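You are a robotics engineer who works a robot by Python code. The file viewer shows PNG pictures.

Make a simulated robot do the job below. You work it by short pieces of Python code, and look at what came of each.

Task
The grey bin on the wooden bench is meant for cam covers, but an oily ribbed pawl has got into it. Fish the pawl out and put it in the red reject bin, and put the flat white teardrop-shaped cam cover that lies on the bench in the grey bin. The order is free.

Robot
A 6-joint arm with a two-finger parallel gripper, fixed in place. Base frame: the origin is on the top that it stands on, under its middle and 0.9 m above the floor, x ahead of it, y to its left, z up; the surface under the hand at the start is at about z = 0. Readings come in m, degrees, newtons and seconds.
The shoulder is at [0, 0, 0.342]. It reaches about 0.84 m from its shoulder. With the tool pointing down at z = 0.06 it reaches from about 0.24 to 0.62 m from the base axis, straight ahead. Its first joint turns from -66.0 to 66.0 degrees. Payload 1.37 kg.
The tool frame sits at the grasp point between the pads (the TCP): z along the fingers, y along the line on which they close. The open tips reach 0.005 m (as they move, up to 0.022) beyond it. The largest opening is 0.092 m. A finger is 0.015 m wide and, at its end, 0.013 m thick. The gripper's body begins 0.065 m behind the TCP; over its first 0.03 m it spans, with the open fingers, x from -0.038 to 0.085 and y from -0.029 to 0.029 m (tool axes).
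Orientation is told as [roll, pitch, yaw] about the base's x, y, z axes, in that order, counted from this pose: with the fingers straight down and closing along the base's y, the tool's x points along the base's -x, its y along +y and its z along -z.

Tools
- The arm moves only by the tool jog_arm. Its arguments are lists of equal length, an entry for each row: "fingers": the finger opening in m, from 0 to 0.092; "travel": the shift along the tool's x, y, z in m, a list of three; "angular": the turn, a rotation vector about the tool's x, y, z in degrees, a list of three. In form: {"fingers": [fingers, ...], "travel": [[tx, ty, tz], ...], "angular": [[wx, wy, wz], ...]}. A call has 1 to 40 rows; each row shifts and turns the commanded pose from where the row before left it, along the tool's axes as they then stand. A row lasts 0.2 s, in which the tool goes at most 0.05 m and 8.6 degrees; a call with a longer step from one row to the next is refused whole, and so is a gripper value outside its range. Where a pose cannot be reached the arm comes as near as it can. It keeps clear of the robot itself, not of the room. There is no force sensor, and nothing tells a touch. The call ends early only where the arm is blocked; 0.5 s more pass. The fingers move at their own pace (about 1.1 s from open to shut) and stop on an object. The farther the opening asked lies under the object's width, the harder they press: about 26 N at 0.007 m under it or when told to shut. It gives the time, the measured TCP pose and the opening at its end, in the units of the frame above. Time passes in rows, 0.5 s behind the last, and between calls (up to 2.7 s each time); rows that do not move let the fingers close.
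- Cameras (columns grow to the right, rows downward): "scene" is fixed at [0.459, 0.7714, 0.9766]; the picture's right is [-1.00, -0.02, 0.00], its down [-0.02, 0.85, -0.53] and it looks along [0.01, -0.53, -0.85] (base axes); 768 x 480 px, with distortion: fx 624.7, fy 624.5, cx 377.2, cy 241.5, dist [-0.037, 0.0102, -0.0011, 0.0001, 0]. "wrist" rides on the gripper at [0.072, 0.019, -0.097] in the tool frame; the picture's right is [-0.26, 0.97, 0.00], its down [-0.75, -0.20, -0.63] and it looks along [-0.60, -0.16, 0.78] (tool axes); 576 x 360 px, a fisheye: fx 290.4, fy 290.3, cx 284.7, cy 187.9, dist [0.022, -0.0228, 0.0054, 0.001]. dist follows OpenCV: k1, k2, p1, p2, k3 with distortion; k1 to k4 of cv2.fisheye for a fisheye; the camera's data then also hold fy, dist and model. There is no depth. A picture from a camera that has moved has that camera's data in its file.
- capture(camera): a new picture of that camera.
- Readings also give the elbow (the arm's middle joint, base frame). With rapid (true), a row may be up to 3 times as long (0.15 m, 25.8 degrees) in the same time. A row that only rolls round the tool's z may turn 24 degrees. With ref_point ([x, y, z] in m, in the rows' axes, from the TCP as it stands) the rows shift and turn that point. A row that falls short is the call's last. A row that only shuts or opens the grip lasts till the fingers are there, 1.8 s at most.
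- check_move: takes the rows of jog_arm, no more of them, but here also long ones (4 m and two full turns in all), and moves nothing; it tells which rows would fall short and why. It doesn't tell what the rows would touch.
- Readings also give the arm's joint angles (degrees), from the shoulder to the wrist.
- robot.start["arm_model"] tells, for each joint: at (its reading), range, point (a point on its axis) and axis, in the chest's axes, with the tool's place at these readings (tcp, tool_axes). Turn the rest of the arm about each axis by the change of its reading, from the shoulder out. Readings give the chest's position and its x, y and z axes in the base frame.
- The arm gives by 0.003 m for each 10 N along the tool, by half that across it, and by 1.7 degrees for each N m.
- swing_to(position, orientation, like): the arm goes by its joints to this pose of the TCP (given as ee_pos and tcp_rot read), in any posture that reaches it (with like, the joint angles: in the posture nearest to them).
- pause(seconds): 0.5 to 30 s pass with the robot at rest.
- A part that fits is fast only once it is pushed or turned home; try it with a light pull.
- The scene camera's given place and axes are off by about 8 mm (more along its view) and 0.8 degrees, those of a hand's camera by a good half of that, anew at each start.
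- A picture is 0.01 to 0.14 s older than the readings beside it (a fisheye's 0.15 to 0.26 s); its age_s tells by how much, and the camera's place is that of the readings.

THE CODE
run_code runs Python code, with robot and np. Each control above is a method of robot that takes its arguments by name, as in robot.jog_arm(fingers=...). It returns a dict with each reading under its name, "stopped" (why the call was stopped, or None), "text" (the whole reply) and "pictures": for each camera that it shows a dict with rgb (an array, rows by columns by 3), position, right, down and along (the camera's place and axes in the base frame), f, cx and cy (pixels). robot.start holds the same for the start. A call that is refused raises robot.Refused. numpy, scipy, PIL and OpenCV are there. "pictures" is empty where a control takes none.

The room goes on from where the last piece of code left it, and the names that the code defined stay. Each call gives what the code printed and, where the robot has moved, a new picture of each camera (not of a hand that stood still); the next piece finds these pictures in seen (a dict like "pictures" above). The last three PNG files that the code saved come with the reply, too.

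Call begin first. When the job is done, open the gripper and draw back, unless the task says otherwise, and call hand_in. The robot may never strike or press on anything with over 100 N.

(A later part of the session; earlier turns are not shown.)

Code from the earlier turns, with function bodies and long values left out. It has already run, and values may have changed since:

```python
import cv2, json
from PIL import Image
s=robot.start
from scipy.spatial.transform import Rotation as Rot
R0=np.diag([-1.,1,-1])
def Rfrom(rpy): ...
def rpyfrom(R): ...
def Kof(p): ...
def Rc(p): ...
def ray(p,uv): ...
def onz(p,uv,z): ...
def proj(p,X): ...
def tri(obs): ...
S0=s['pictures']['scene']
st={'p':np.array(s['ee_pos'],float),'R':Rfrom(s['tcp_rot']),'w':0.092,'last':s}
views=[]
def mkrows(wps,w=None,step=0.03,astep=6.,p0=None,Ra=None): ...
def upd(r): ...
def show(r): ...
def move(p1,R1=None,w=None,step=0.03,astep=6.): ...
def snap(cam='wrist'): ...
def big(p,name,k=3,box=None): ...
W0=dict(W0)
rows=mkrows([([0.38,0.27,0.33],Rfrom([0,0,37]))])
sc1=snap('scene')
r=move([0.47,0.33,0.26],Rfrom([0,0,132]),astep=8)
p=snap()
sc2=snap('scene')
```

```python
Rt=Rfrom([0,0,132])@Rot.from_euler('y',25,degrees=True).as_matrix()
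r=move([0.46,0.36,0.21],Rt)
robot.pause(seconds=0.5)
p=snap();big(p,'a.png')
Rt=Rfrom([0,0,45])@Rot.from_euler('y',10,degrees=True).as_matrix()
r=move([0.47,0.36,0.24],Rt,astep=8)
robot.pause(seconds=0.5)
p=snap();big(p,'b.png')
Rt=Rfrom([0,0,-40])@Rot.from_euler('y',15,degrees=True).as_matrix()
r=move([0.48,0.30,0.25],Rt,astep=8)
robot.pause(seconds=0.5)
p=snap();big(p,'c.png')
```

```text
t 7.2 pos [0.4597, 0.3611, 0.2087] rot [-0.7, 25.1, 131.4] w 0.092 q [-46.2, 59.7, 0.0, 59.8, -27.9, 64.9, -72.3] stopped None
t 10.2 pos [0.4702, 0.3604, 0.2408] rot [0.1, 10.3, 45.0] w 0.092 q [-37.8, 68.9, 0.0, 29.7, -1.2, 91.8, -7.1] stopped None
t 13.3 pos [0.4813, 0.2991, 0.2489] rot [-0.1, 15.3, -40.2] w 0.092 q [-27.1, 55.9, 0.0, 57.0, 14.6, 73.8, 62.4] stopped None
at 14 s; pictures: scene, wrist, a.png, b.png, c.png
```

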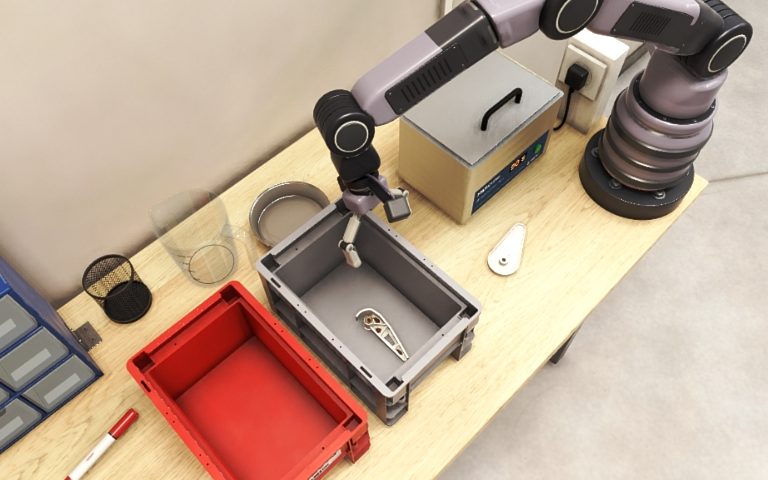

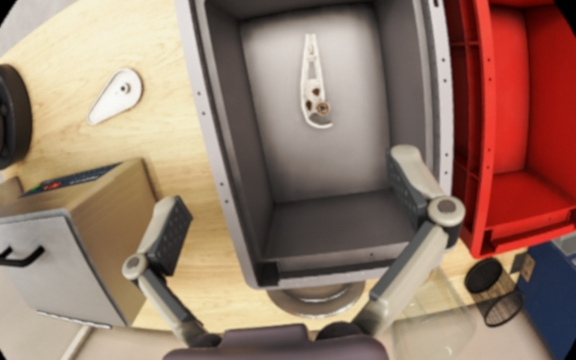

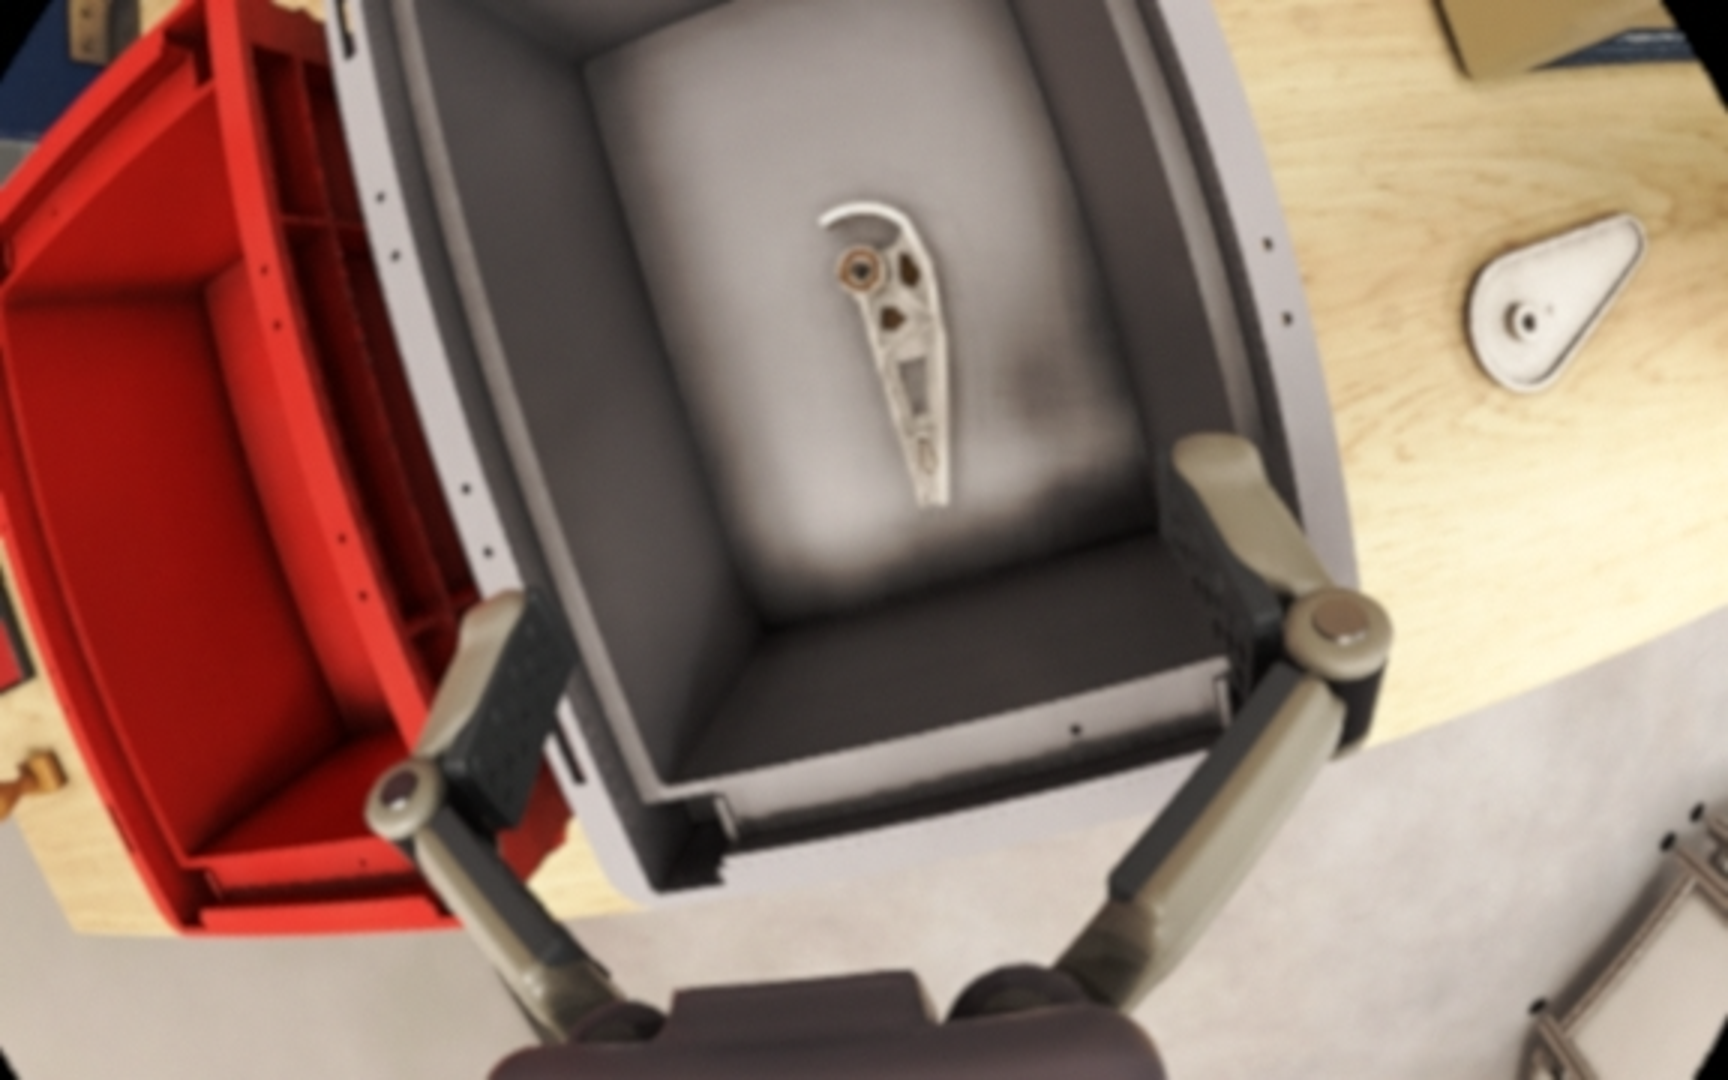

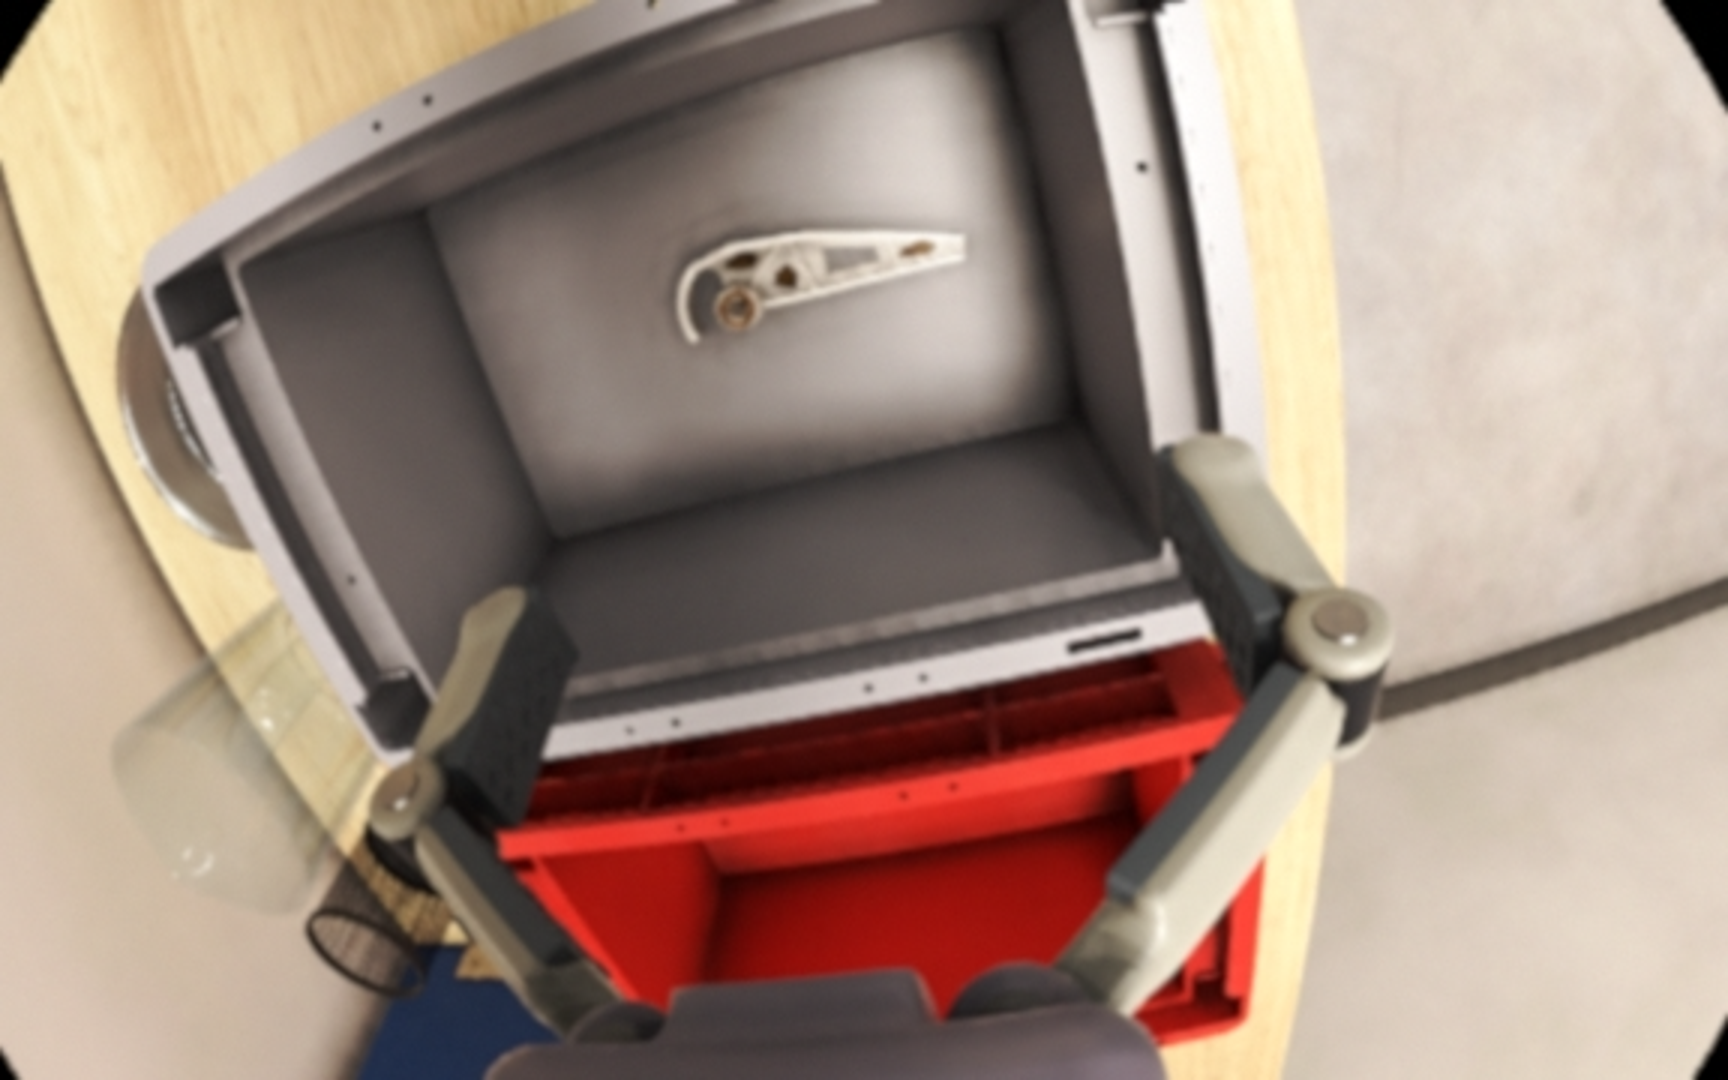

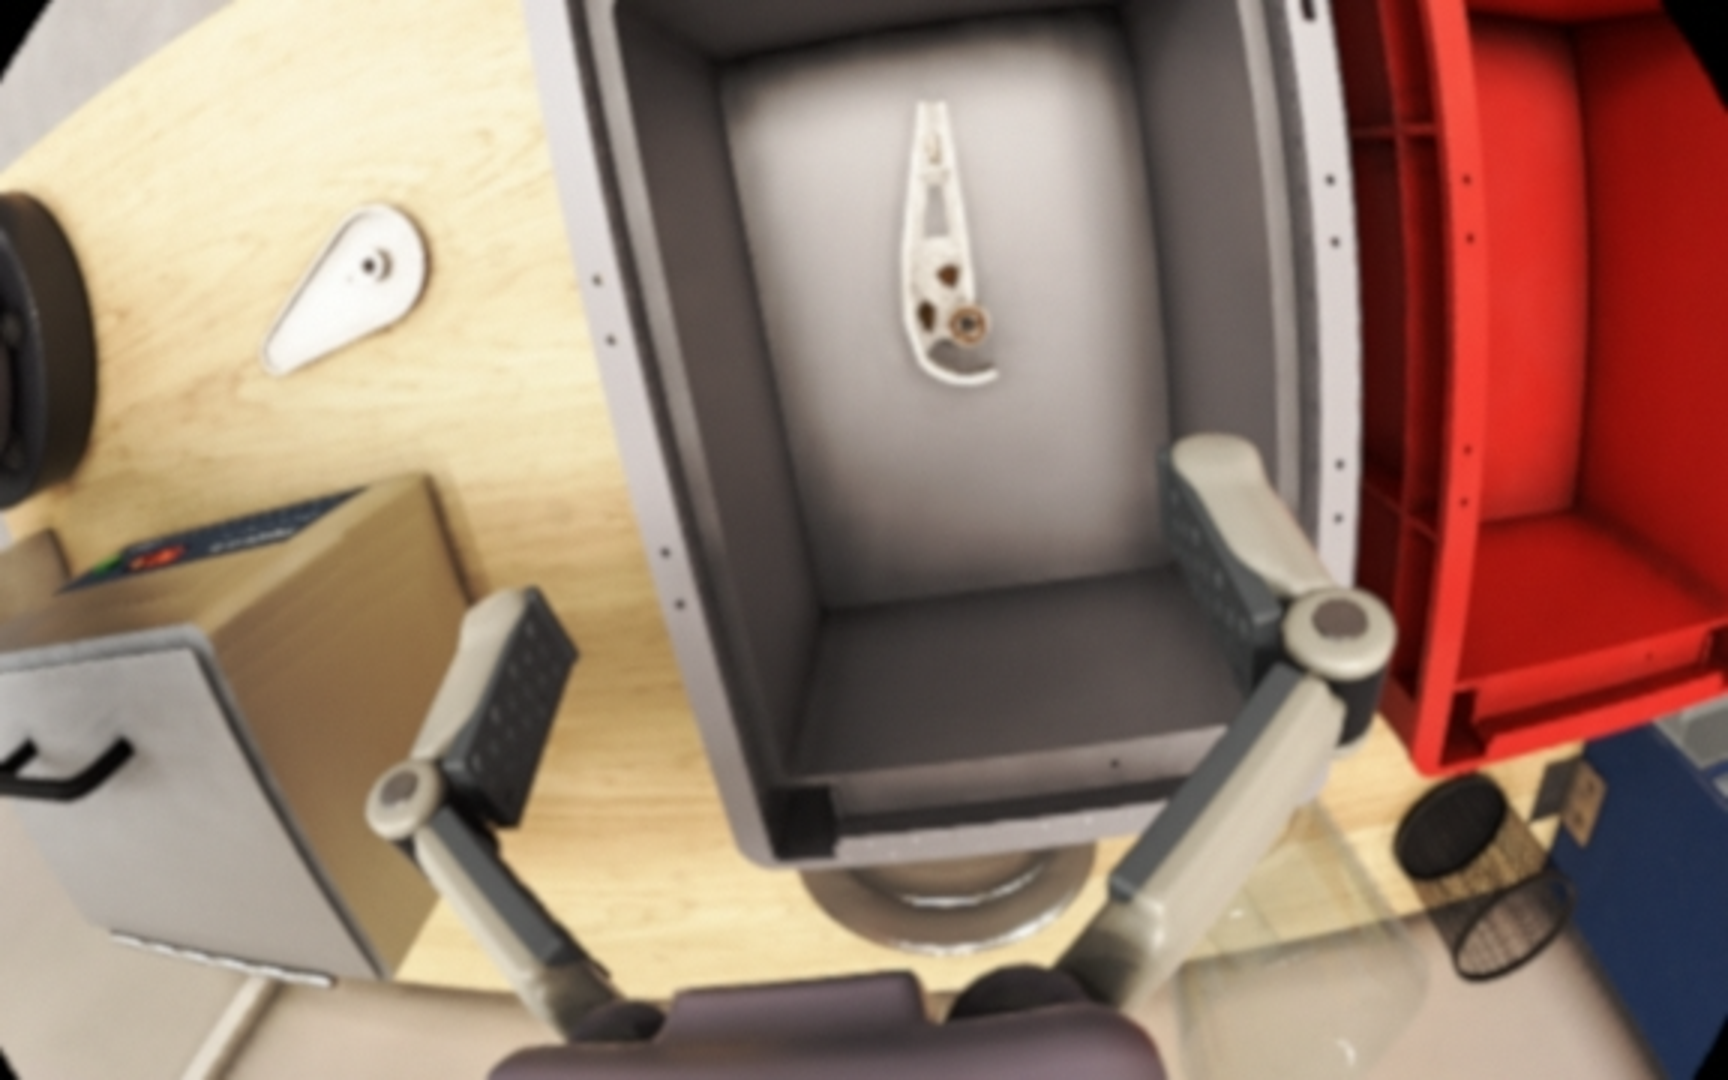

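```python
from scipy.optimize import least_squares
O={0:dict(n1=(1089,205),n2=(1107,179),n3=(1178,78),n4=(1197,53),H=(1198,177)),
1:dict(n1=(633,394),n2=(671,378),n3=(823,314),n4=(866,296),f1=(841,713),f2=(871,706),f3=(993,668),f4=(1025,660),eA=(626,650),eB=(1136,355),H=(851,399)),
2:dict(n3=(1141,197),n4=(1152,256),f1=(350,175),f2=(377,225),f3=(479,407),f4=(506,451),r1=(245,243),r2=(271,289),r3=(372,452),r4=(399,492),eB=(976,531),H=(778,107),C=(1406,148)),
3:dict(n3=(1268,244),n4=(1287,318),f1=(380,197),f2=(395,256),f3=(466,488),f4=(488,552),r1=(264,270),r2=(277,325),r3=(342,539),r4=(363,596),eB=(1076,730),H=(860,270),C=(1528,322)),
4:dict(n1=(377,126),n2=(428,100),f1=(629,731),f2=(676,722),f3=(868,688),f4=(923,678),r1=(681,828),r2=(725,823),r3=(904,795),r4=(953,787),eA=(351,580),eB=(1142,167),H=(737,309)),
5:dict(n4=(597,280),n3=(611,340),n2=(665,552),n1=(680,604),f4=(1330,180),f3=(1335,242),f2=(1340,464),f1=(1338,518),r4=(1467,179),r3=(1470,238),r2=(1467,450),r1=(1463,502),eA=(1115,764),H=(968,324),C=(369,265))}
OBS={i:{k:(np.array(v)+0.5)/3-0.5 for k,v in d.items()} for i,d in O.items()}
OS=dict(n1=(597,199),n2=(625,224),n3=(738,318),n4=(768,344),f1=(232,499),f2=(262,527),f3=(372,638),f4=(403,667),r1=(141,575),r2=(168,604),r3=(278,718),r4=(309,749),eA=(226,276),eB=(812,619),H=(515,560),C=(1055,318))
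OS={k:(np.array(v)+0.5)/4-0.5+np.array([240,180]) for k,v in OS.items()}
def adj(p,x):
    q=dict(p);R=Rc(p);q['position']=np.array(p['position'])+R@x[:3];R=R@Rot.from_rotvec(x[3:6]).as_matrix()
    q['right'],q['down'],q['along']=R.T;return q
def BA():
    names=sorted({k for d in OBS.values() for k in d})
    X0=np.array([tri([(views[i],d[k]) for i,d in OBS.items() if k in d])[0] for k in names])
    ids=list(OBS);nv=len(ids)
    def res(x,raw=False):
        X=dict(zip(names,x[12+6*nv:].reshape(-1,3)));o=[]
        for j,i in enumerate(ids):
            q=adj(adj(views[i],x[12+6*j:18+6*j]),x[:6]);ks=list(OBS[i])
            o.append((proj(q,[X[k] for k in ks])-np.array([OBS[i][k] for k in ks])).ravel()/0.35)
        q=adj(S0,x[6:12]);ks=list(OS)
        o.append((proj(q,[X[k] for k in ks])-np.array([OS[k] for k in ks])).ravel()/0.35)
        if raw: return [np.round(np.sqrt(np.mean(a**2))*0.35,2) for a in o]
        o+= [x[:3]/0.004,x[3:6]/0.008,x[6:9]/0.008,x[9:12]/0.014,(x[12:12+6*nv].reshape(-1,6)/np.array([.0006]*3+[.002]*3)).ravel()]
        return np.concatenate(o)
    sol=least_squares(res,np.r_[np.zeros(12+6*nv),X0.ravel()],loss='soft_l1',x_scale=0.001)
    x=sol.x;print(res(x,True));print('wrist',x[:3],np.degrees(x[3:6]));print('scene',x[6:9],np.degrees(x[9:12]))
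    print(x[12:12+6*nv].reshape(-1,6))
    return x[:6],x[6:12],{i:x[12+6*j:18+6*j] for j,i in enumerate(ids)},dict(zip(names,x[12+6*nv:].reshape(-1,3)))
xw,xs,xv,PT=BA()
for k,v in PT.items():print(k,v)
def V(i): return adj(adj(views[i],xv.get(i,np.zeros(6))),xw)
SC=adj(S0,xs)
```

```text
[np.float64(0.23), np.float64(0.2), np.float64(0.13), np.float64(0.1), np.float64(0.11), np.float64(0.11), np.float64(0.14)]
wrist [ 0.0019 -0.0038 -0.0011] [-0.1067  0.0288  0.1008]
scene [-0.0036 -0.0047  0.0133] [ 0.2067 -0.7562  0.9151]
[[-0.      0.0002  0.     -0.0004 -0.0002  0.0006]
 [ 0.0002  0.0001  0.0001 -0.0003  0.0016  0.0001]
 [ 0.0002  0.     -0.0009 -0.0003 -0.     -0.0009]
 [-0.0003 -0.      0.0006  0.0003 -0.0008  0.001 ]
 [ 0.0001 -0.0003  0.0001  0.0017 -0.      0.0001]
 [-0.0002 -0.0001 -0.0002 -0.0007 -0.0002 -0.0007]]
C [0.2671 0.1931 0.0115]
H [0.5036 0.3185 0.0252]
eA [0.616  0.2458 0.1311]
eB [0.3911 0.3912 0.1317]
f1 [0.6021 0.3523 0.1476]
f2 [0.5906 0.3635 0.1477]
f3 [0.5483 0.4062 0.1472]
f4 [0.5368 0.4174 0.1478]
n1 [0.4695 0.22   0.1476]
n2 [0.4582 0.2315 0.1477]
n3 [0.4156 0.2737 0.1476]
n4 [0.4043 0.285  0.1477]
r1 [0.6328 0.3829 0.1475]
r2 [0.6216 0.3943 0.1476]
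r3 [0.5791 0.4371 0.1474]
r4 [0.5677 0.4483 0.1476]
at 14 s; pictures: none, as the robot has not moved
```

```python
from PIL import ImageDraw
G=np.mean([PT[k] for k in ['n1','n2','n3','n4','f1','f2','f3','f4']],0);G[2]=0
U=PT['n4']-PT['n1']+PT['f4']-PT['f1'];U[2]=0;U/=np.linalg.norm(U);Vv=np.array([U[1],-U[0],0])
def tob(X): X=np.array(X)-G;return np.array([X@U,X@Vv,X[...,2]]).T
def fromb(u,v,z): return G+u*U+v*Vv+np.array([0,0,z])
print(G,U,Vv)
def ortho(p,c,e1,e2,h1,h2,res=0.0002,grid=0.01):
    a=np.arange(-h1,h1,res);b=np.arange(h2,-h2,-res)
    A,B=np.meshgrid(a,b);X=np.array(c)+A[...,None]*e1+B[...,None]*e2
    uv=proj(p,X.reshape(-1,3)).reshape(*A.shape,2).astype(np.float32)
    im=cv2.remap(p['rgb'],uv[...,0],uv[...,1],cv2.INTER_CUBIC)
    im=Image.fromarray(im);d=ImageDraw.Draw(im)
    if grid:
        for g in np.arange(-np.floor(h1/grid),np.floor(h1/grid)+1):
            for k in np.arange(-np.floor(h2/grid),np.floor(h2/grid)+1):
                x=(g*grid+h1)/res;y=(h2-k*grid)/res
                col=(255,0,0) if g==0 or k==0 else (0,0,255)
                d.line([x-3,y,x+3,y],fill=col);d.line([x,y-3,x,y+3],fill=col)
    return im
def stack(ims,name,cols=1):
    w,h=ims[0].size;rows=(len(ims)+cols-1)//cols;o=Image.new('RGB',(w*cols,h*rows))
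    for i,m in enumerate(ims):o.paste(m,((i%cols)*w,(i//cols)*h))
    o.save(name)
stack([ortho(q,fromb(0.04,0,0.015),U,-Vv,0.08,0.035) for q in [V(3),V(4),V(5),SC,V(1),V(2)]],'a.png',2)
def t3(l): 
    X,e=tri([(V(i),(np.array(uv)+.5)/3-.5) if i!='s' else (SC,np.array(uv)) for i,uv in l]);print(X,tob(X),e);return X
t3([(3,(584,62)),(4,(555,541)),(1,(722,561))])
t3([(3,(765,628)),(4,(1078,422)),(2,(706,404))])
t3([(5,(822,610)),(4,(425,210)),('s',(354.5,253))])
t3([(3,(643,802)),(4,(1174,572)),(2,(652,601))])
t3([(3,(822,222)),(4,(695,341)),(5,(996,373))])
t3([(3,(934,503)),(4,(965,248)),(5,(932,102))])
t3([(3,(891,319)),(4,(787,276)),(5,(949,274)),('s',(240+555.5/4-.5,180+601.5/4-.5))])
```

```text
[0.5032 0.3187 0.    ] [-0.7081  0.7061  0.    ] [0.7061 0.7081 0.    ]
[0.6471 0.2891 0.0056] [-0.1228  0.0807  0.0056] [array([-0.7, -0.1]), array([-0.3, -0.5]), array([ 0.3, -0.1])]
[0.4771 0.4604 0.004 ] [0.1186 0.0819 0.004 ] [array([-1.5,  0.4]), array([-0.6, -1.7]), array([-0.1,  0.5])]
[0.5328 0.1739 0.0018] [-0.1232 -0.0816  0.0018] [array([ 0.8, -0.6]), array([ 0. , -0.5]), array([-0.1, -0.6])]
[0.4767 0.4666 0.1337] [0.1232 0.086  0.1337] [array([ 1.2, -0.3]), array([0.1, 0.6]), array([-0.4,  0.2])]
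[0.5245 0.3095 0.0205] [-0.0216  0.0085  0.0205] [array([-0.2, -0.1]), array([-0., -0.]), array([-0.1, -0.1])]
[0.4417 0.3812 0.0116] [0.0876 0.0008 0.0116] [array([-0.1,  0.5]), array([-0.5, -0.4]), array([ 0.2, -0.1])]
[0.4872 0.3289 0.0078] [ 0.0185 -0.004   0.0078] [array([0.5, 0.2]), array([0.1, 0.3]), array([-0.2,  0.1]), array([-0.2, -0. ])]
at 14 s; pictures: a.png
```

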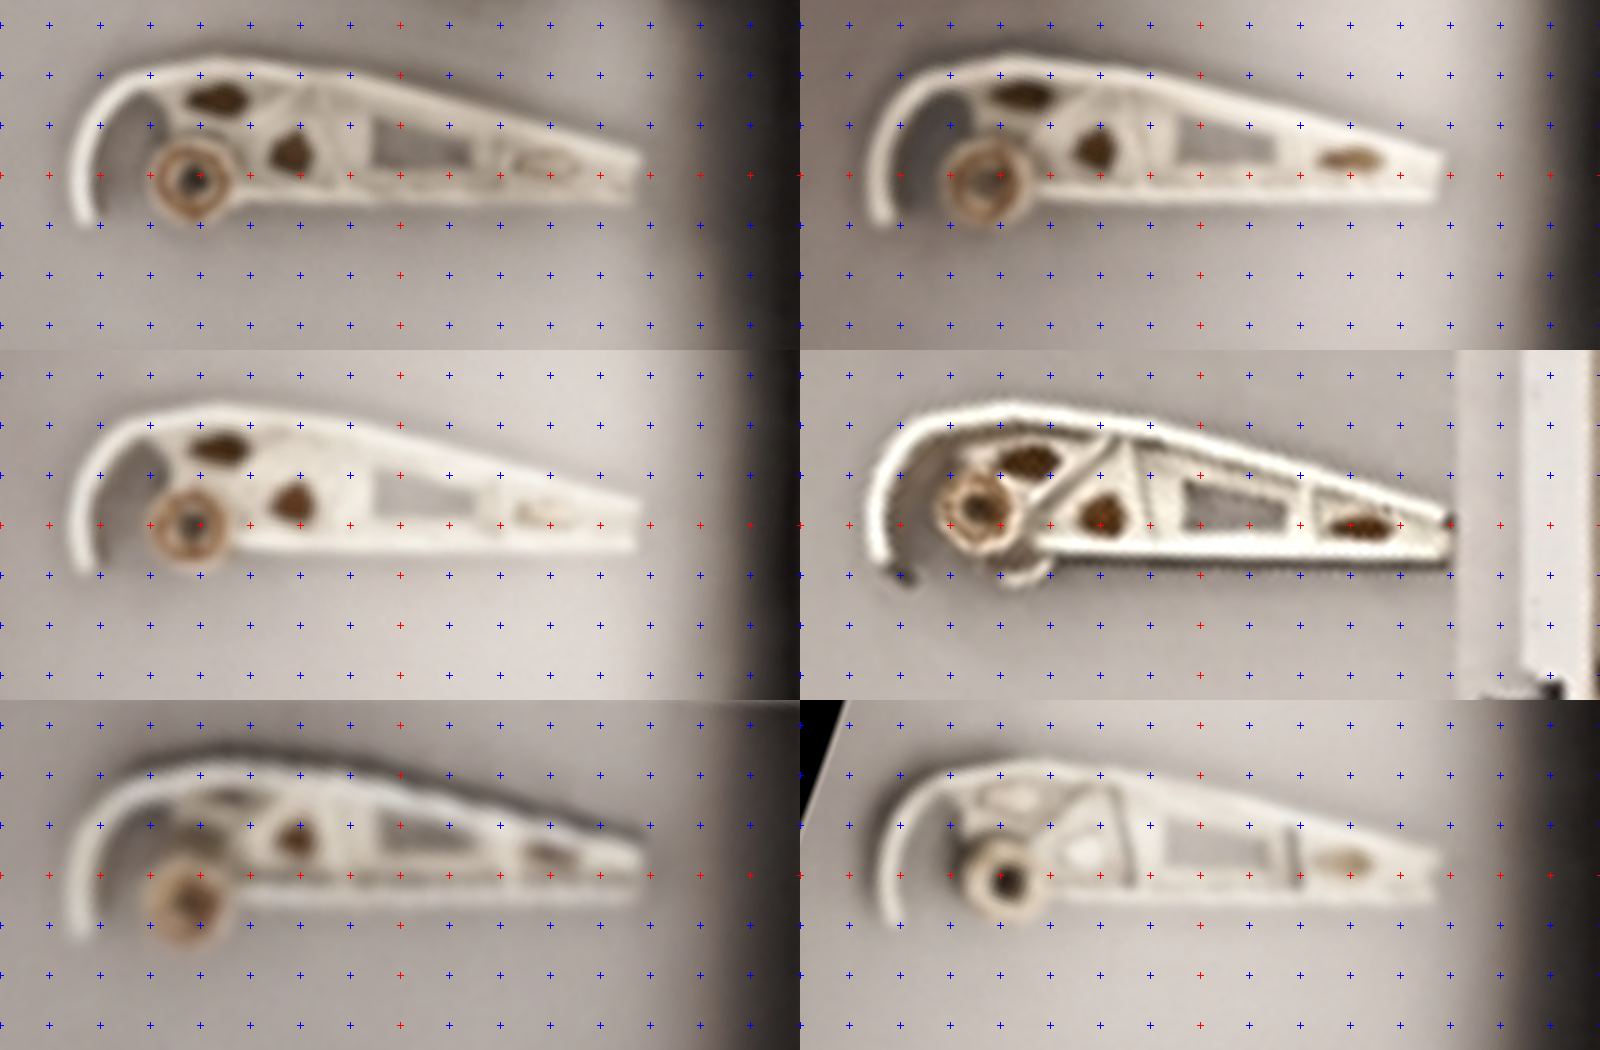

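```python
r=move([0.40,0.33,0.36],Rfrom([0,0,45]),astep=8)
pt=np.array([0.38,0.49,0.50]);xv_=pt-SC['position'];xv_/=np.linalg.norm(xv_)
z_=SC['down']-xv_*(SC['down']@xv_);z_/=np.linalg.norm(z_);Rm=np.c_[xv_,np.cross(z_,xv_),z_]
c=robot.check_move(**mkrows([(pt,Rm)]));print(c['text'])
if 'every row' in c['text']:
    r=move(pt,Rm)
    ims=[];fw={}
    for w in [0.092,0.06,0.045,0.027]:
        r=robot.jog_arm(fingers=[w],travel=[[0,0,0]],angular=[[0,0,0]]);st['w']=w;r=robot.pause(seconds=0.5);upd(r);show(r)
        q=adj(snap('scene'),xs);fw[w]=snap()
        ims.append(ortho(q,st['p']-0.06*st['R'][:,2],-st['R'][:,1],-st['R'][:,2],0.08,0.1,res=0.0003))
    stack(ims,'a.png',2)
```

```text
t 16.4 pos [0.3987, 0.3301, 0.3598] rot [-0.1, -0.1, 45.5] w 0.092 q [-39.7, 37.0, 0.0, 70.5, -0.2, 72.5, -5.7] stopped None
every row is in reach
t 19.4 pos [0.3819, 0.4917, 0.4999] rot [14.2, -58.6, 73.0] w 0.092 q [-40.4, 32.4, 0.0, 69.8, 60.3, 48.9, -70.8] stopped None
t 20.1 pos [0.3821, 0.4916, 0.4998] rot [14.3, -58.6, 72.9] w 0.092 q [-40.4, 32.4, 0.0, 69.8, 60.2, 48.9, -70.7] stopped None
t 21.6 pos [0.3821, 0.4916, 0.4998] rot [14.2, -58.6, 72.9] w 0.0599 q [-40.4, 32.4, 0.0, 69.8, 60.2, 48.9, -70.7] stopped None
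t 22.7 pos [0.3821, 0.4916, 0.4998] rot [14.3, -58.6, 72.9] w 0.0449 q [-40.4, 32.4, 0.0, 69.8, 60.2, 48.9, -70.7] stopped None
t 24.1 pos [0.3821, 0.4916, 0.4998] rot [14.3, -58.6, 72.9] w 0.0268 q [-40.4, 32.4, 0.0, 69.8, 60.2, 48.9, -70.7] stopped None
at 24 s; pictures: scene, wrist, a.png
```

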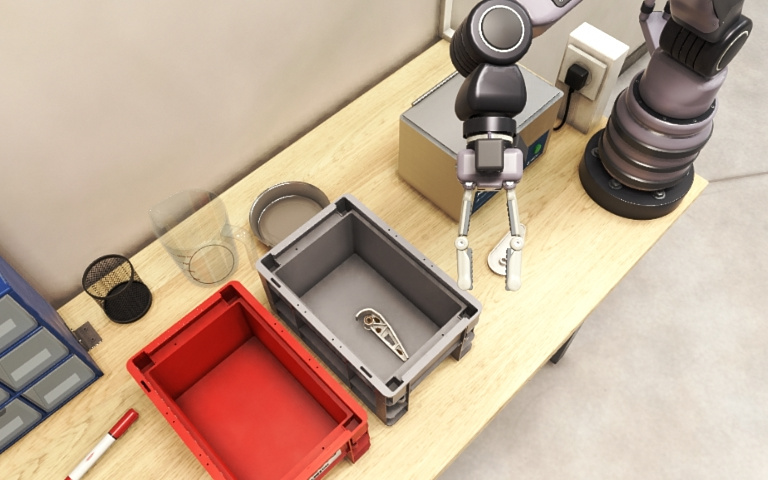

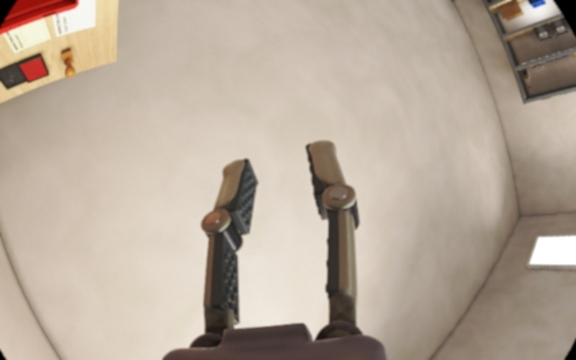

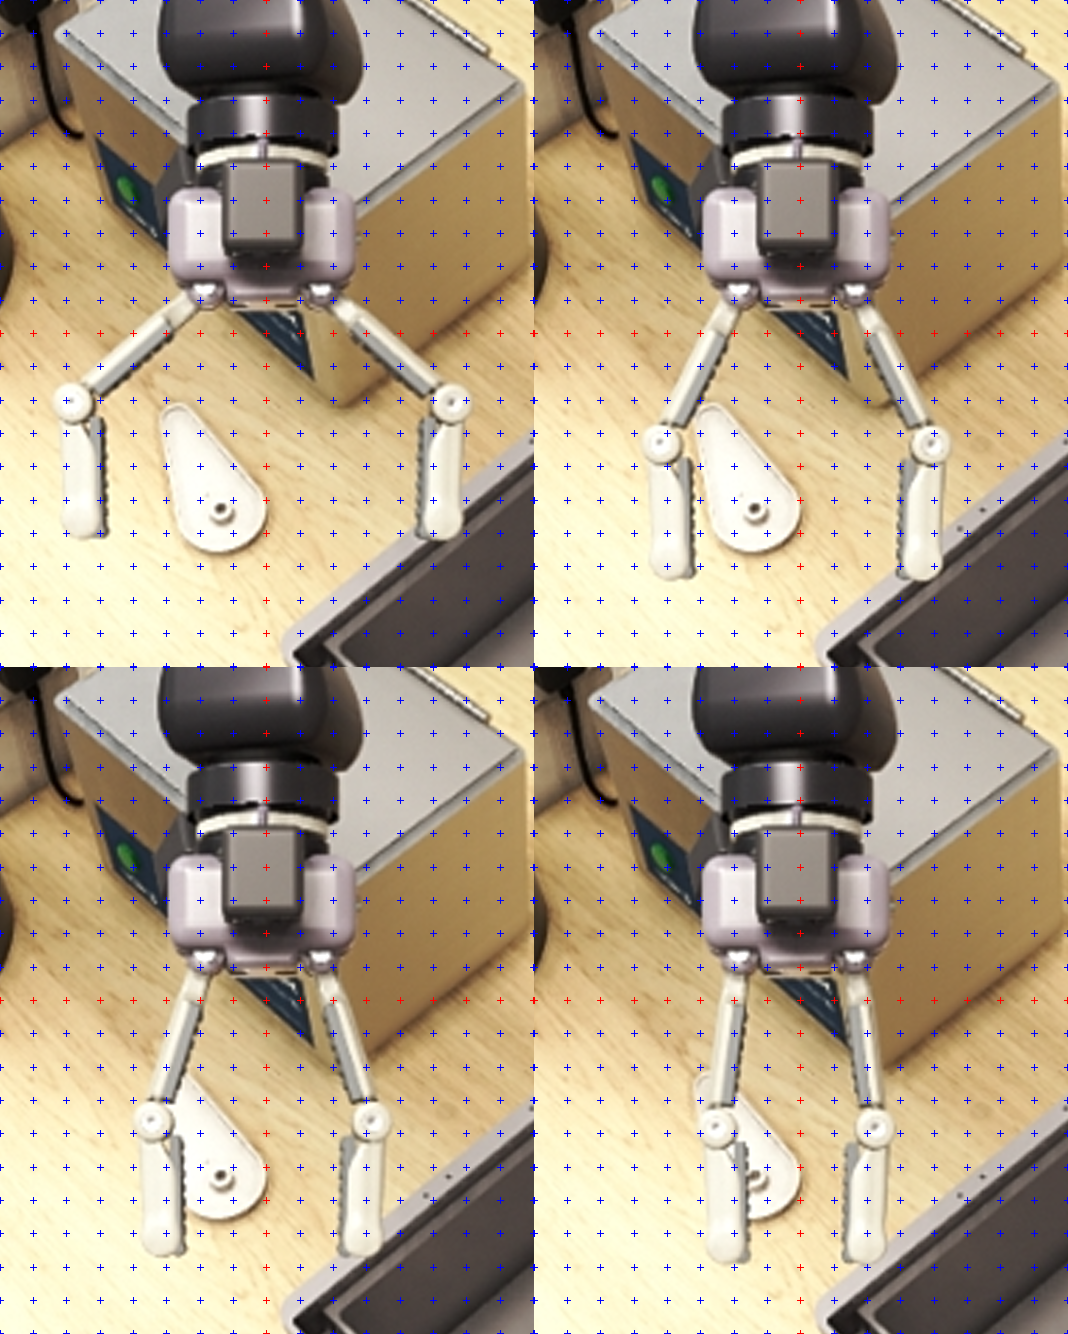

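```python
def tooluv(p,uv,x):
    q=adj(p,xw);d=ray(q,uv)@p['tR'];o=(q['position']-p['tp'])@p['tR']
    return o+d*((x-o[0])/d[:,0])[:,None]
big(fw[0.027],'b.png',6,(180,120,380,260))
print(tooluv(fw[0.027],[[306,146],[248,159]],0.0075))
print(tooluv(fw[0.092],[[386.5,150],[177.5,195.5]],0.0075))
r=move(st['p'],st['R']@Rot.from_euler('z',90,degrees=True).as_matrix(),astep=8.5)
r=robot.pause(seconds=0.5);upd(r)
q=adj(snap('scene'),xs)
ortho(q,st['p']-0.1*st['R'][:,2],st['R'][:,0],-st['R'][:,2],0.12,0.15,res=0.0003).save('a.png')
```

```text
[[ 0.0075  0.0141  0.0186]
 [ 0.0075 -0.0141  0.0193]]
[[ 0.0075  0.047   0.0017]
 [ 0.0075 -0.0479  0.0029]]
t 26.7 pos [0.3795, 0.4909, 0.5001] rot [59.5, 7.5, -4.7] w 0.0268 q [-40.4, 32.3, 0.0, 70.2, 60.6, 48.7, 18.9] stopped None
at 27 s; pictures: scene, wrist, b.png, a.png
```

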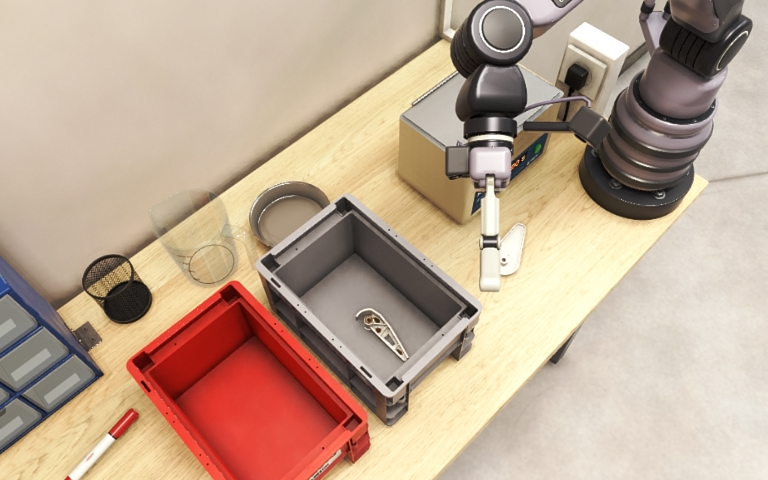

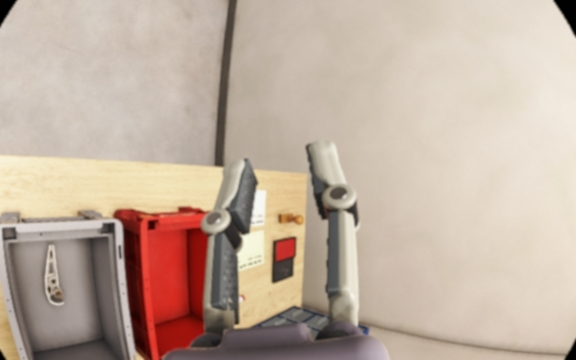

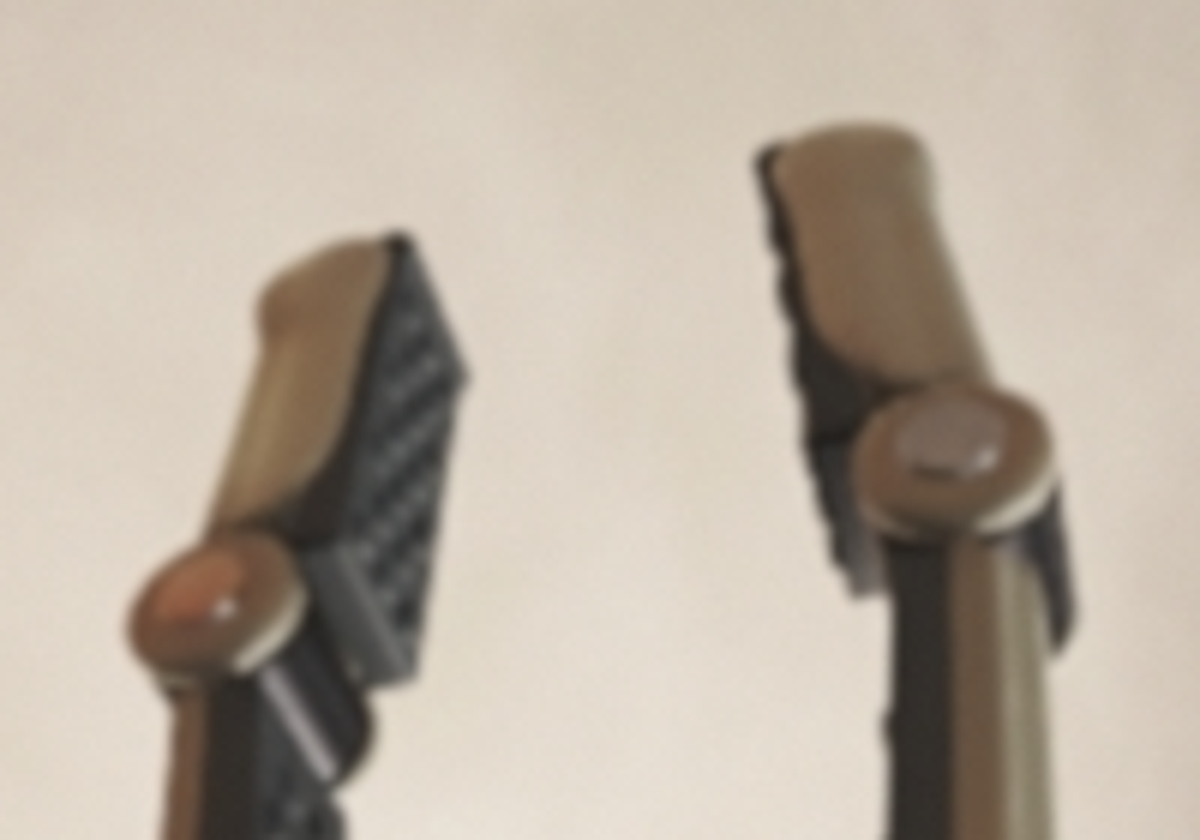

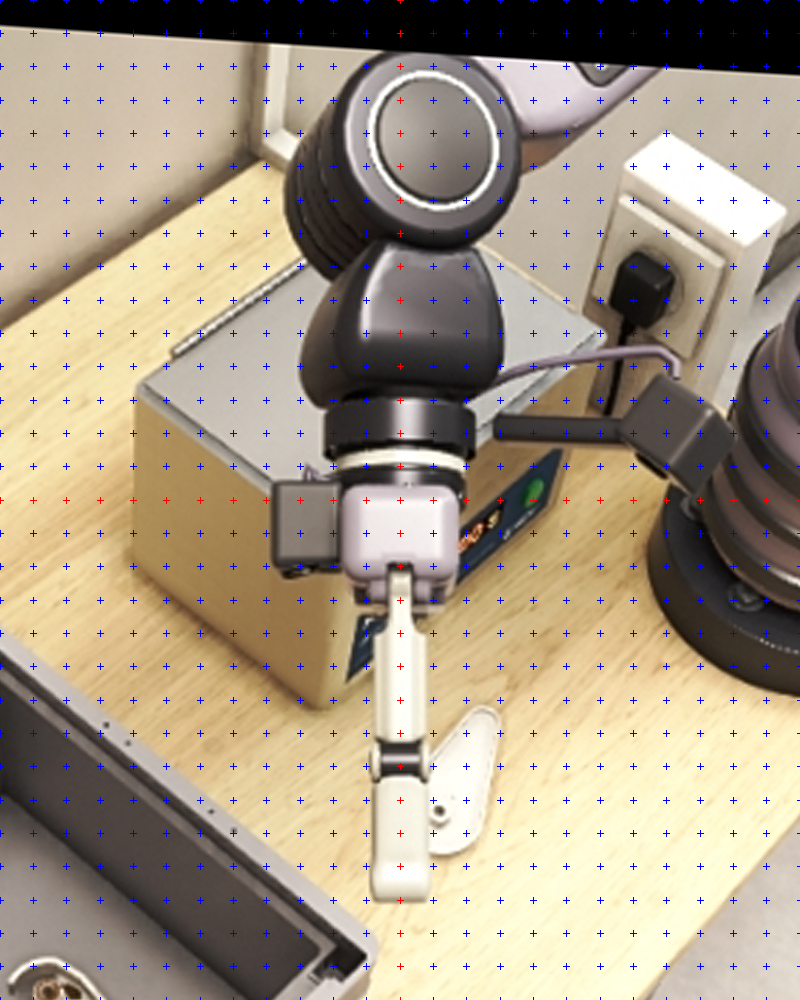

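```python
from scipy.optimize import minimize
AM=s['arm_model'];CH=np.array(s['chest position'])
def FK(q):
    R=np.eye(3);t=np.zeros(3);P=[]
    for a0,pt,ax,qq in zip(AM['at'],AM['point'],AM['axis'],q):
        pt=np.array(pt);ax=np.array(ax);P.append(R@pt+t+CH)
        if np.linalg.norm(ax)<.5: continue
        Rj=Rot.from_rotvec(ax/np.linalg.norm(ax)*np.radians(qq-a0)).as_matrix()
        t=t+R@(pt-Rj@pt);R=R@Rj
    return R@np.array(AM['tcp'])+t+CH,R@np.array(AM['tool_axes']).T,P
print(FK(r['joint angles'])[0],r['ee_pos'],rpyfrom(FK(r['joint angles'])[1]),r['tcp_rot'])
def boxpts(lo,hi,h=0.006):
    g=[np.linspace(a,b,max(2,int(np.ceil((b-a)/h))+1)) for a,b in zip(lo,hi)]
    X=np.array(np.meshgrid(*g)).reshape(3,-1).T
    m=np.zeros(len(X),bool)
    for i in range(3): m|=np.isclose(X[:,i],lo[i])|np.isclose(X[:,i],hi[i])
    return X[m]
def hand(w):
    ext=np.interp(w,[0,0.027,0.045,0.06,0.092],[0.022,0.0218,0.020,0.017,0.005])
    L=[boxpts([-.018,-.029,-.105],[.018,.029,-.065]),boxpts([-.039,-.013,-.108],[-.018,.013,-.076]),boxpts([-.023,-.023,-.135],[.023,.023,-.105]),boxpts([-.031,-.031,-.165],[.031,.031,-.13],.01),boxpts([-.036,-.036,-.23],[.036,.036,-.165],.012),boxpts([.064,-.003,-.145],[.1,.042,-.098],.01),boxpts([.02,0,-.145],[.07,.025,-.115],.01)]
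    for sg in (1,-1):
        f=boxpts([-.009,w/2,ext-.05],[.009,w/2+.017,ext],.005);f[:,1]*=sg;L.append(f)
        for a in np.linspace(0,1,9):
            c=np.array([0,sg*.017,-.072])*(1-a)+np.array([0,sg*(w/2+.01),ext-.042])*a
            L.append(c+boxpts([-.008,-.006,-.003],[.008,.006,.003],.02))
    return np.vstack(L)
def binboxes(v0):
    B=[]
    for sg in(1,-1):
        B+=[((0,v0+sg*.0905,.067),(.15,.0085,.067)),((0,v0+sg*.0935,.074),(.15,.0055,.074)),((sg*.136,v0,.067),(.014,.099,.067)),((sg*.1445,v0,.074),(.0055,.099,.074))]
    return B
VR=np.mean([tob(PT[k])[1] for k in['r1','r2','r3','r4']])+0.0935
print([tob(PT[k]) for k in['r1','r4','f1','n1']],VR)
BX=binboxes(0)+binboxes(VR);BC=np.array([b[0] for b in BX]);BH=np.array([b[1] for b in BX])
def clear(X):
    d=np.abs(tob(X)[:,None,:]-BC)-BH
    return (np.linalg.norm(np.maximum(d,0),axis=2)+np.minimum(d.max(2),0)).min()
pw=np.array([(-.023,.009),(-.026,0),(-.022,-.014),(-.012,-.021),(.003,-.024),(.03,-.02),(.06,-.012),(.088,-.005),(.088,.0055),(.04,.0055),(0,.009)])
PW=np.vstack([[fromb(a,b,z) for a,b in pw] for z in(.004,.017)]);COM=fromb(.02,-.007,.011)
def grasp(ug,phi,flip=False):
    x=-U if not flip else U;z=np.array([0,0,-1.]);R=np.c_[x,np.cross(z,x),z]@Rot.from_euler('y',-phi,degrees=True).as_matrix()
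    return fromb(ug,-.008,.0065+.0075*abs(np.sin(np.radians(phi))))-R[:,2]*.021,R
HP=np.vstack([hand(.027),hand(.045)])
for ug,phi,flip in [(.02,0,False),(.02,12,False),(.005,0,False),(.02,-12,True)]:
    gp,gR=grasp(ug,phi,flip);loc=(PW-gp)@gR;cl=(COM-gp)@gR
    print(ug,phi,flip,'grasp clearance',round(clear(gp+HP@gR.T),4))
    best=None
    for q7 in (-165,165,-110):
        def ev(x):
            q=[x[0],x[1],0,x[2],x[3],x[4],x[5]];p,R,P=FK(q);return p,R,p+loc@R.T,p+R@cl
        def con(x):
            p,R,X,c=ev(x);b=tob(X)
            return 1000*np.r_[clear(p+HP@R.T)-.009,b[:,1]-(VR-.082+.009),.11-np.abs(b[:,0])]
        so=minimize(lambda x:1000*(ev(x)[3][2]+ev(x)[2][:,2].min())/2,[-42,88,22,0,25,q7],method='SLSQP',bounds=[(-60,0),(0,115),(20,100),(-100,100),(-110,110),(-168,168)],constraints={'type':'ineq','fun':con},options=dict(maxiter=80,eps=1e-2))
        p,R,X,c=ev(so.x);print('  ',np.round(so.x,1),'tcp',tob(p),'com',tob(c),'low',round(X[:,2].min(),3),'con',round(con(so.x).min(),1))
```

```text
[0.3812 0.4922 0.4997] [0.3798, 0.4911, 0.5003] [59.5269  7.3302 -4.7314] [59.5, 7.4, -4.7]
[array([-0.0465,  0.137 ,  0.1475]), array([0.0458, 0.1373, 0.1476]), array([-0.0463,  0.0936,  0.1476]), array([-0.0458, -0.0936,  0.1476])] 0.23070299889326026
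0.02 0 False grasp clearance 0.032
   [ -37.5  103.6   20.   100.     8.8 -134.7] tcp [ 0.061   0.1717 -0.0047] com [ 0.0608  0.1861 -0.013 ] low -0.051 con -17.4
   [ -60.  115.   20. -100.  110.  168.] tcp [ 0.0894 -0.0433  0.0542] com [ 0.0738 -0.0422  0.0595] low 0.016 con -252.5
   [ -8.2 106.2  21.5 -66.4 -48.  -77.5] tcp [-0.1917  0.0707  0.0307] com [-0.1892  0.0869  0.0287] low -0.009 con -117.7
0.02 12 False grasp clearance 0.0133
   [-47.5  89.3  20.6 -69.6  40.6 -96. ] tcp [0.046  0.1814 0.157 ] com [0.0364 0.1937 0.1478] low 0.08 con -0.0
   [-37.8  88.7  20.2  11.5  24.2 164.2] tcp [0.0488 0.1929 0.1268] com [0.0496 0.2059 0.1141] low 0.052 con 0.0
   [ -47.6   91.4   20.9  -95.3   30.5 -123.2] tcp [0.0688 0.2109 0.1689] com [0.0607 0.2258 0.1627] low 0.107 con 0.2
0.005 0 False grasp clearance 0.027
   [ -43.8   85.7   32.1  -75.5   14.7 -101.5] tcp [0.0676 0.2015 0.1353] com [0.0653 0.2077 0.114 ] low 0.051 con -5.4
   [ -6.  103.5  28.   29.5  16.7 134.4] tcp [-0.2749 -0.0357 -0.0948] com [-0.274  -0.0385 -0.1169] low -0.162 con -251.8
   [-39.1  82.   36.4 -22.8  11.1  18.4] tcp [0.0377 0.1863 0.1334] com [0.0342 0.2083 0.1349] low 0.096 con -0.8
0.02 -12 True grasp clearance 0.031
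   [-38.9 113.3  20.8  -8.9 -34.8   0.4] tcp [ 0.0706  0.148  -0.0347] com [ 0.0712  0.1657 -0.0384] low -0.108 con -6.6
   [-32.3  71.   66.2 -29.9 -35.7 134.6] tcp [0.0229 0.1553 0.1953] com [0.0245 0.173  0.1919] low 0.166 con -1.7
   [ -43.5   88.6   21.7  -32.2   23.3 -141.2] tcp [0.0697 0.1967 0.1291] com [0.0644 0.2102 0.1181] low 0.084 con -1.2
at 27 s; pictures: none, as the robot has not moved
```

```python
rng=np.random.default_rng(0)
def plan(gp,gR,x0,mg=0.010,n=2500,PWx=None):
    loc=((PW if PWx is None else PWx)-gp)@gR;cl=(COM-gp)@gR
    lo=np.array([-60,0,21,-100,-110,-165]);hi=np.array([0,115,100,100,110,165])
    def ev(x):
        p,R,P=FK([x[0],x[1],0,x[2],x[3],x[4],x[5]]);X=p+loc@R.T;c=p+R@cl;b=tob(X)
        con=np.r_[clear(p+HP@R.T)-mg,(b[:,1]-(VR-.082+mg)).min(),(.105-np.abs(b[:,0])).min()]
        return (c[2]+X[:,2].min())/2+30*np.maximum(-con,0).sum(),p,R,X,c,con
    x=np.array(x0,float);f=ev(x)[0]
    for i in range(n):
        y=np.clip(x+rng.normal(size=6)*np.array([.6,.6,1,4,2,5])*rng.choice([1,.4,.15]),lo,hi);g=ev(y)[0]
        if g<f:x,f=y,g
    f,p,R,X,c,con=ev(x);print('  ',np.round(x,1),'tcp',tob(p),'com',tob(c),'low',round(X[:,2].min(),3),'con',con,'z',R[:,2]);return x,p,R
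sols={}
for ug,phi in [(.02,0),(.015,10)]:
    gp,gR=grasp(ug,phi);print(ug,phi,'grasp clearance',round(clear(gp+HP@gR.T),4))
    for x0 in ([-38,86,22,0,27,160],[-42,86,22,-20,27,-140]):
        sols[ug,phi,x0[5]]=plan(gp,gR,x0,n=1500)
```

```text
0.02 0 grasp clearance 0.032
   [-38.4  87.9  22.3  13.2  21.7 163.6] tcp [0.0574 0.1957 0.1289] com [0.0583 0.2081 0.1181] low 0.062 con [0.     0.0002 0.0308] z [ 0.535   0.5312 -0.657 ]
   [ -41.9   87.7   22.3  -19.3   22.8 -158.4] tcp [0.064  0.195  0.1298] com [0.0622 0.2073 0.1189] low 0.063 con [0.0001 0.0002 0.0227] z [ 0.6372  0.3991 -0.6594]
0.015 10 grasp clearance 0.013
   [-39.   88.2  21.   14.   24.2 162.1] tcp [0.0688 0.194  0.1274] com [0.0701 0.204  0.1107] low 0.05 con [0.0001 0.0033 0.0182] z [ 0.505   0.5363 -0.6763]
   [ -42.4   87.9   21.5  -21.7   24.6 -156.7] tcp [0.0661 0.1936 0.1298] com [0.0641 0.2036 0.1131] low 0.051 con [0.0001 0.0044 0.0237] z [ 0.6417  0.3773 -0.6677]
at 27 s; pictures: none, as the robot has not moved
```

```python
gp,gR=grasp(.019,6)
gR=Rot.from_euler('z',-2.0,degrees=True).as_matrix()@gR
print(tob(G+gR[:,0]),gp,rpyfrom(gR),'clear',clear(gp+hand(.05)@gR.T))
mid=(np.array([0.42,0.34,0.36]),Rfrom([0,0,80]))
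print(robot.check_move(**mkrows([mid,(gp+[0,0,.2],gR),(gp,gR)],step=.1,astep=20))['text'])
r=move(*mid,w=0.05)
r=move(gp+[0,0,.2],gR)
r=move(gp+[0,0,.07],gR,step=0.015)
r=robot.pause(seconds=0.5);upd(r)
p=snap();big(p,'a.png')
q=adj(p,xw)
im=ortho(q,fromb(0.04,0,0.015),U,-Vv,0.08,0.035);im.save('b.png')
print(tob(st['p']),tob(gp))
```

```text
[-0.9939 -0.0347 -0.1045] [0.4856 0.3249 0.0282] [  0.      -6.     133.0823] clear 0.02710711066847732
every row is in reach
t 31.2 pos [0.4218, 0.341, 0.359] rot [-0.1, 0.1, 80.1] w 0.05 q [-38.9, 41.5, 0.0, 61.9, -0.1, 76.6, -41.2] stopped None
t 33.5 pos [0.4839, 0.3243, 0.229] rot [0.1, -6.1, 132.8] w 0.05 q [-31.8, 57.2, 0.0, 57.4, 6.5, 66.8, -103.6] stopped None
t 35.7 pos [0.4868, 0.3236, 0.0986] rot [0.0, -6.0, 133.1] w 0.05 q [-31.7, 69.6, 0.0, 57.8, 7.3, 54.1, -105.8] stopped None
[ 0.015  -0.0082  0.0987] [ 0.0168 -0.008   0.0282]
at 36 s; pictures: scene, wrist, a.png, b.png
```

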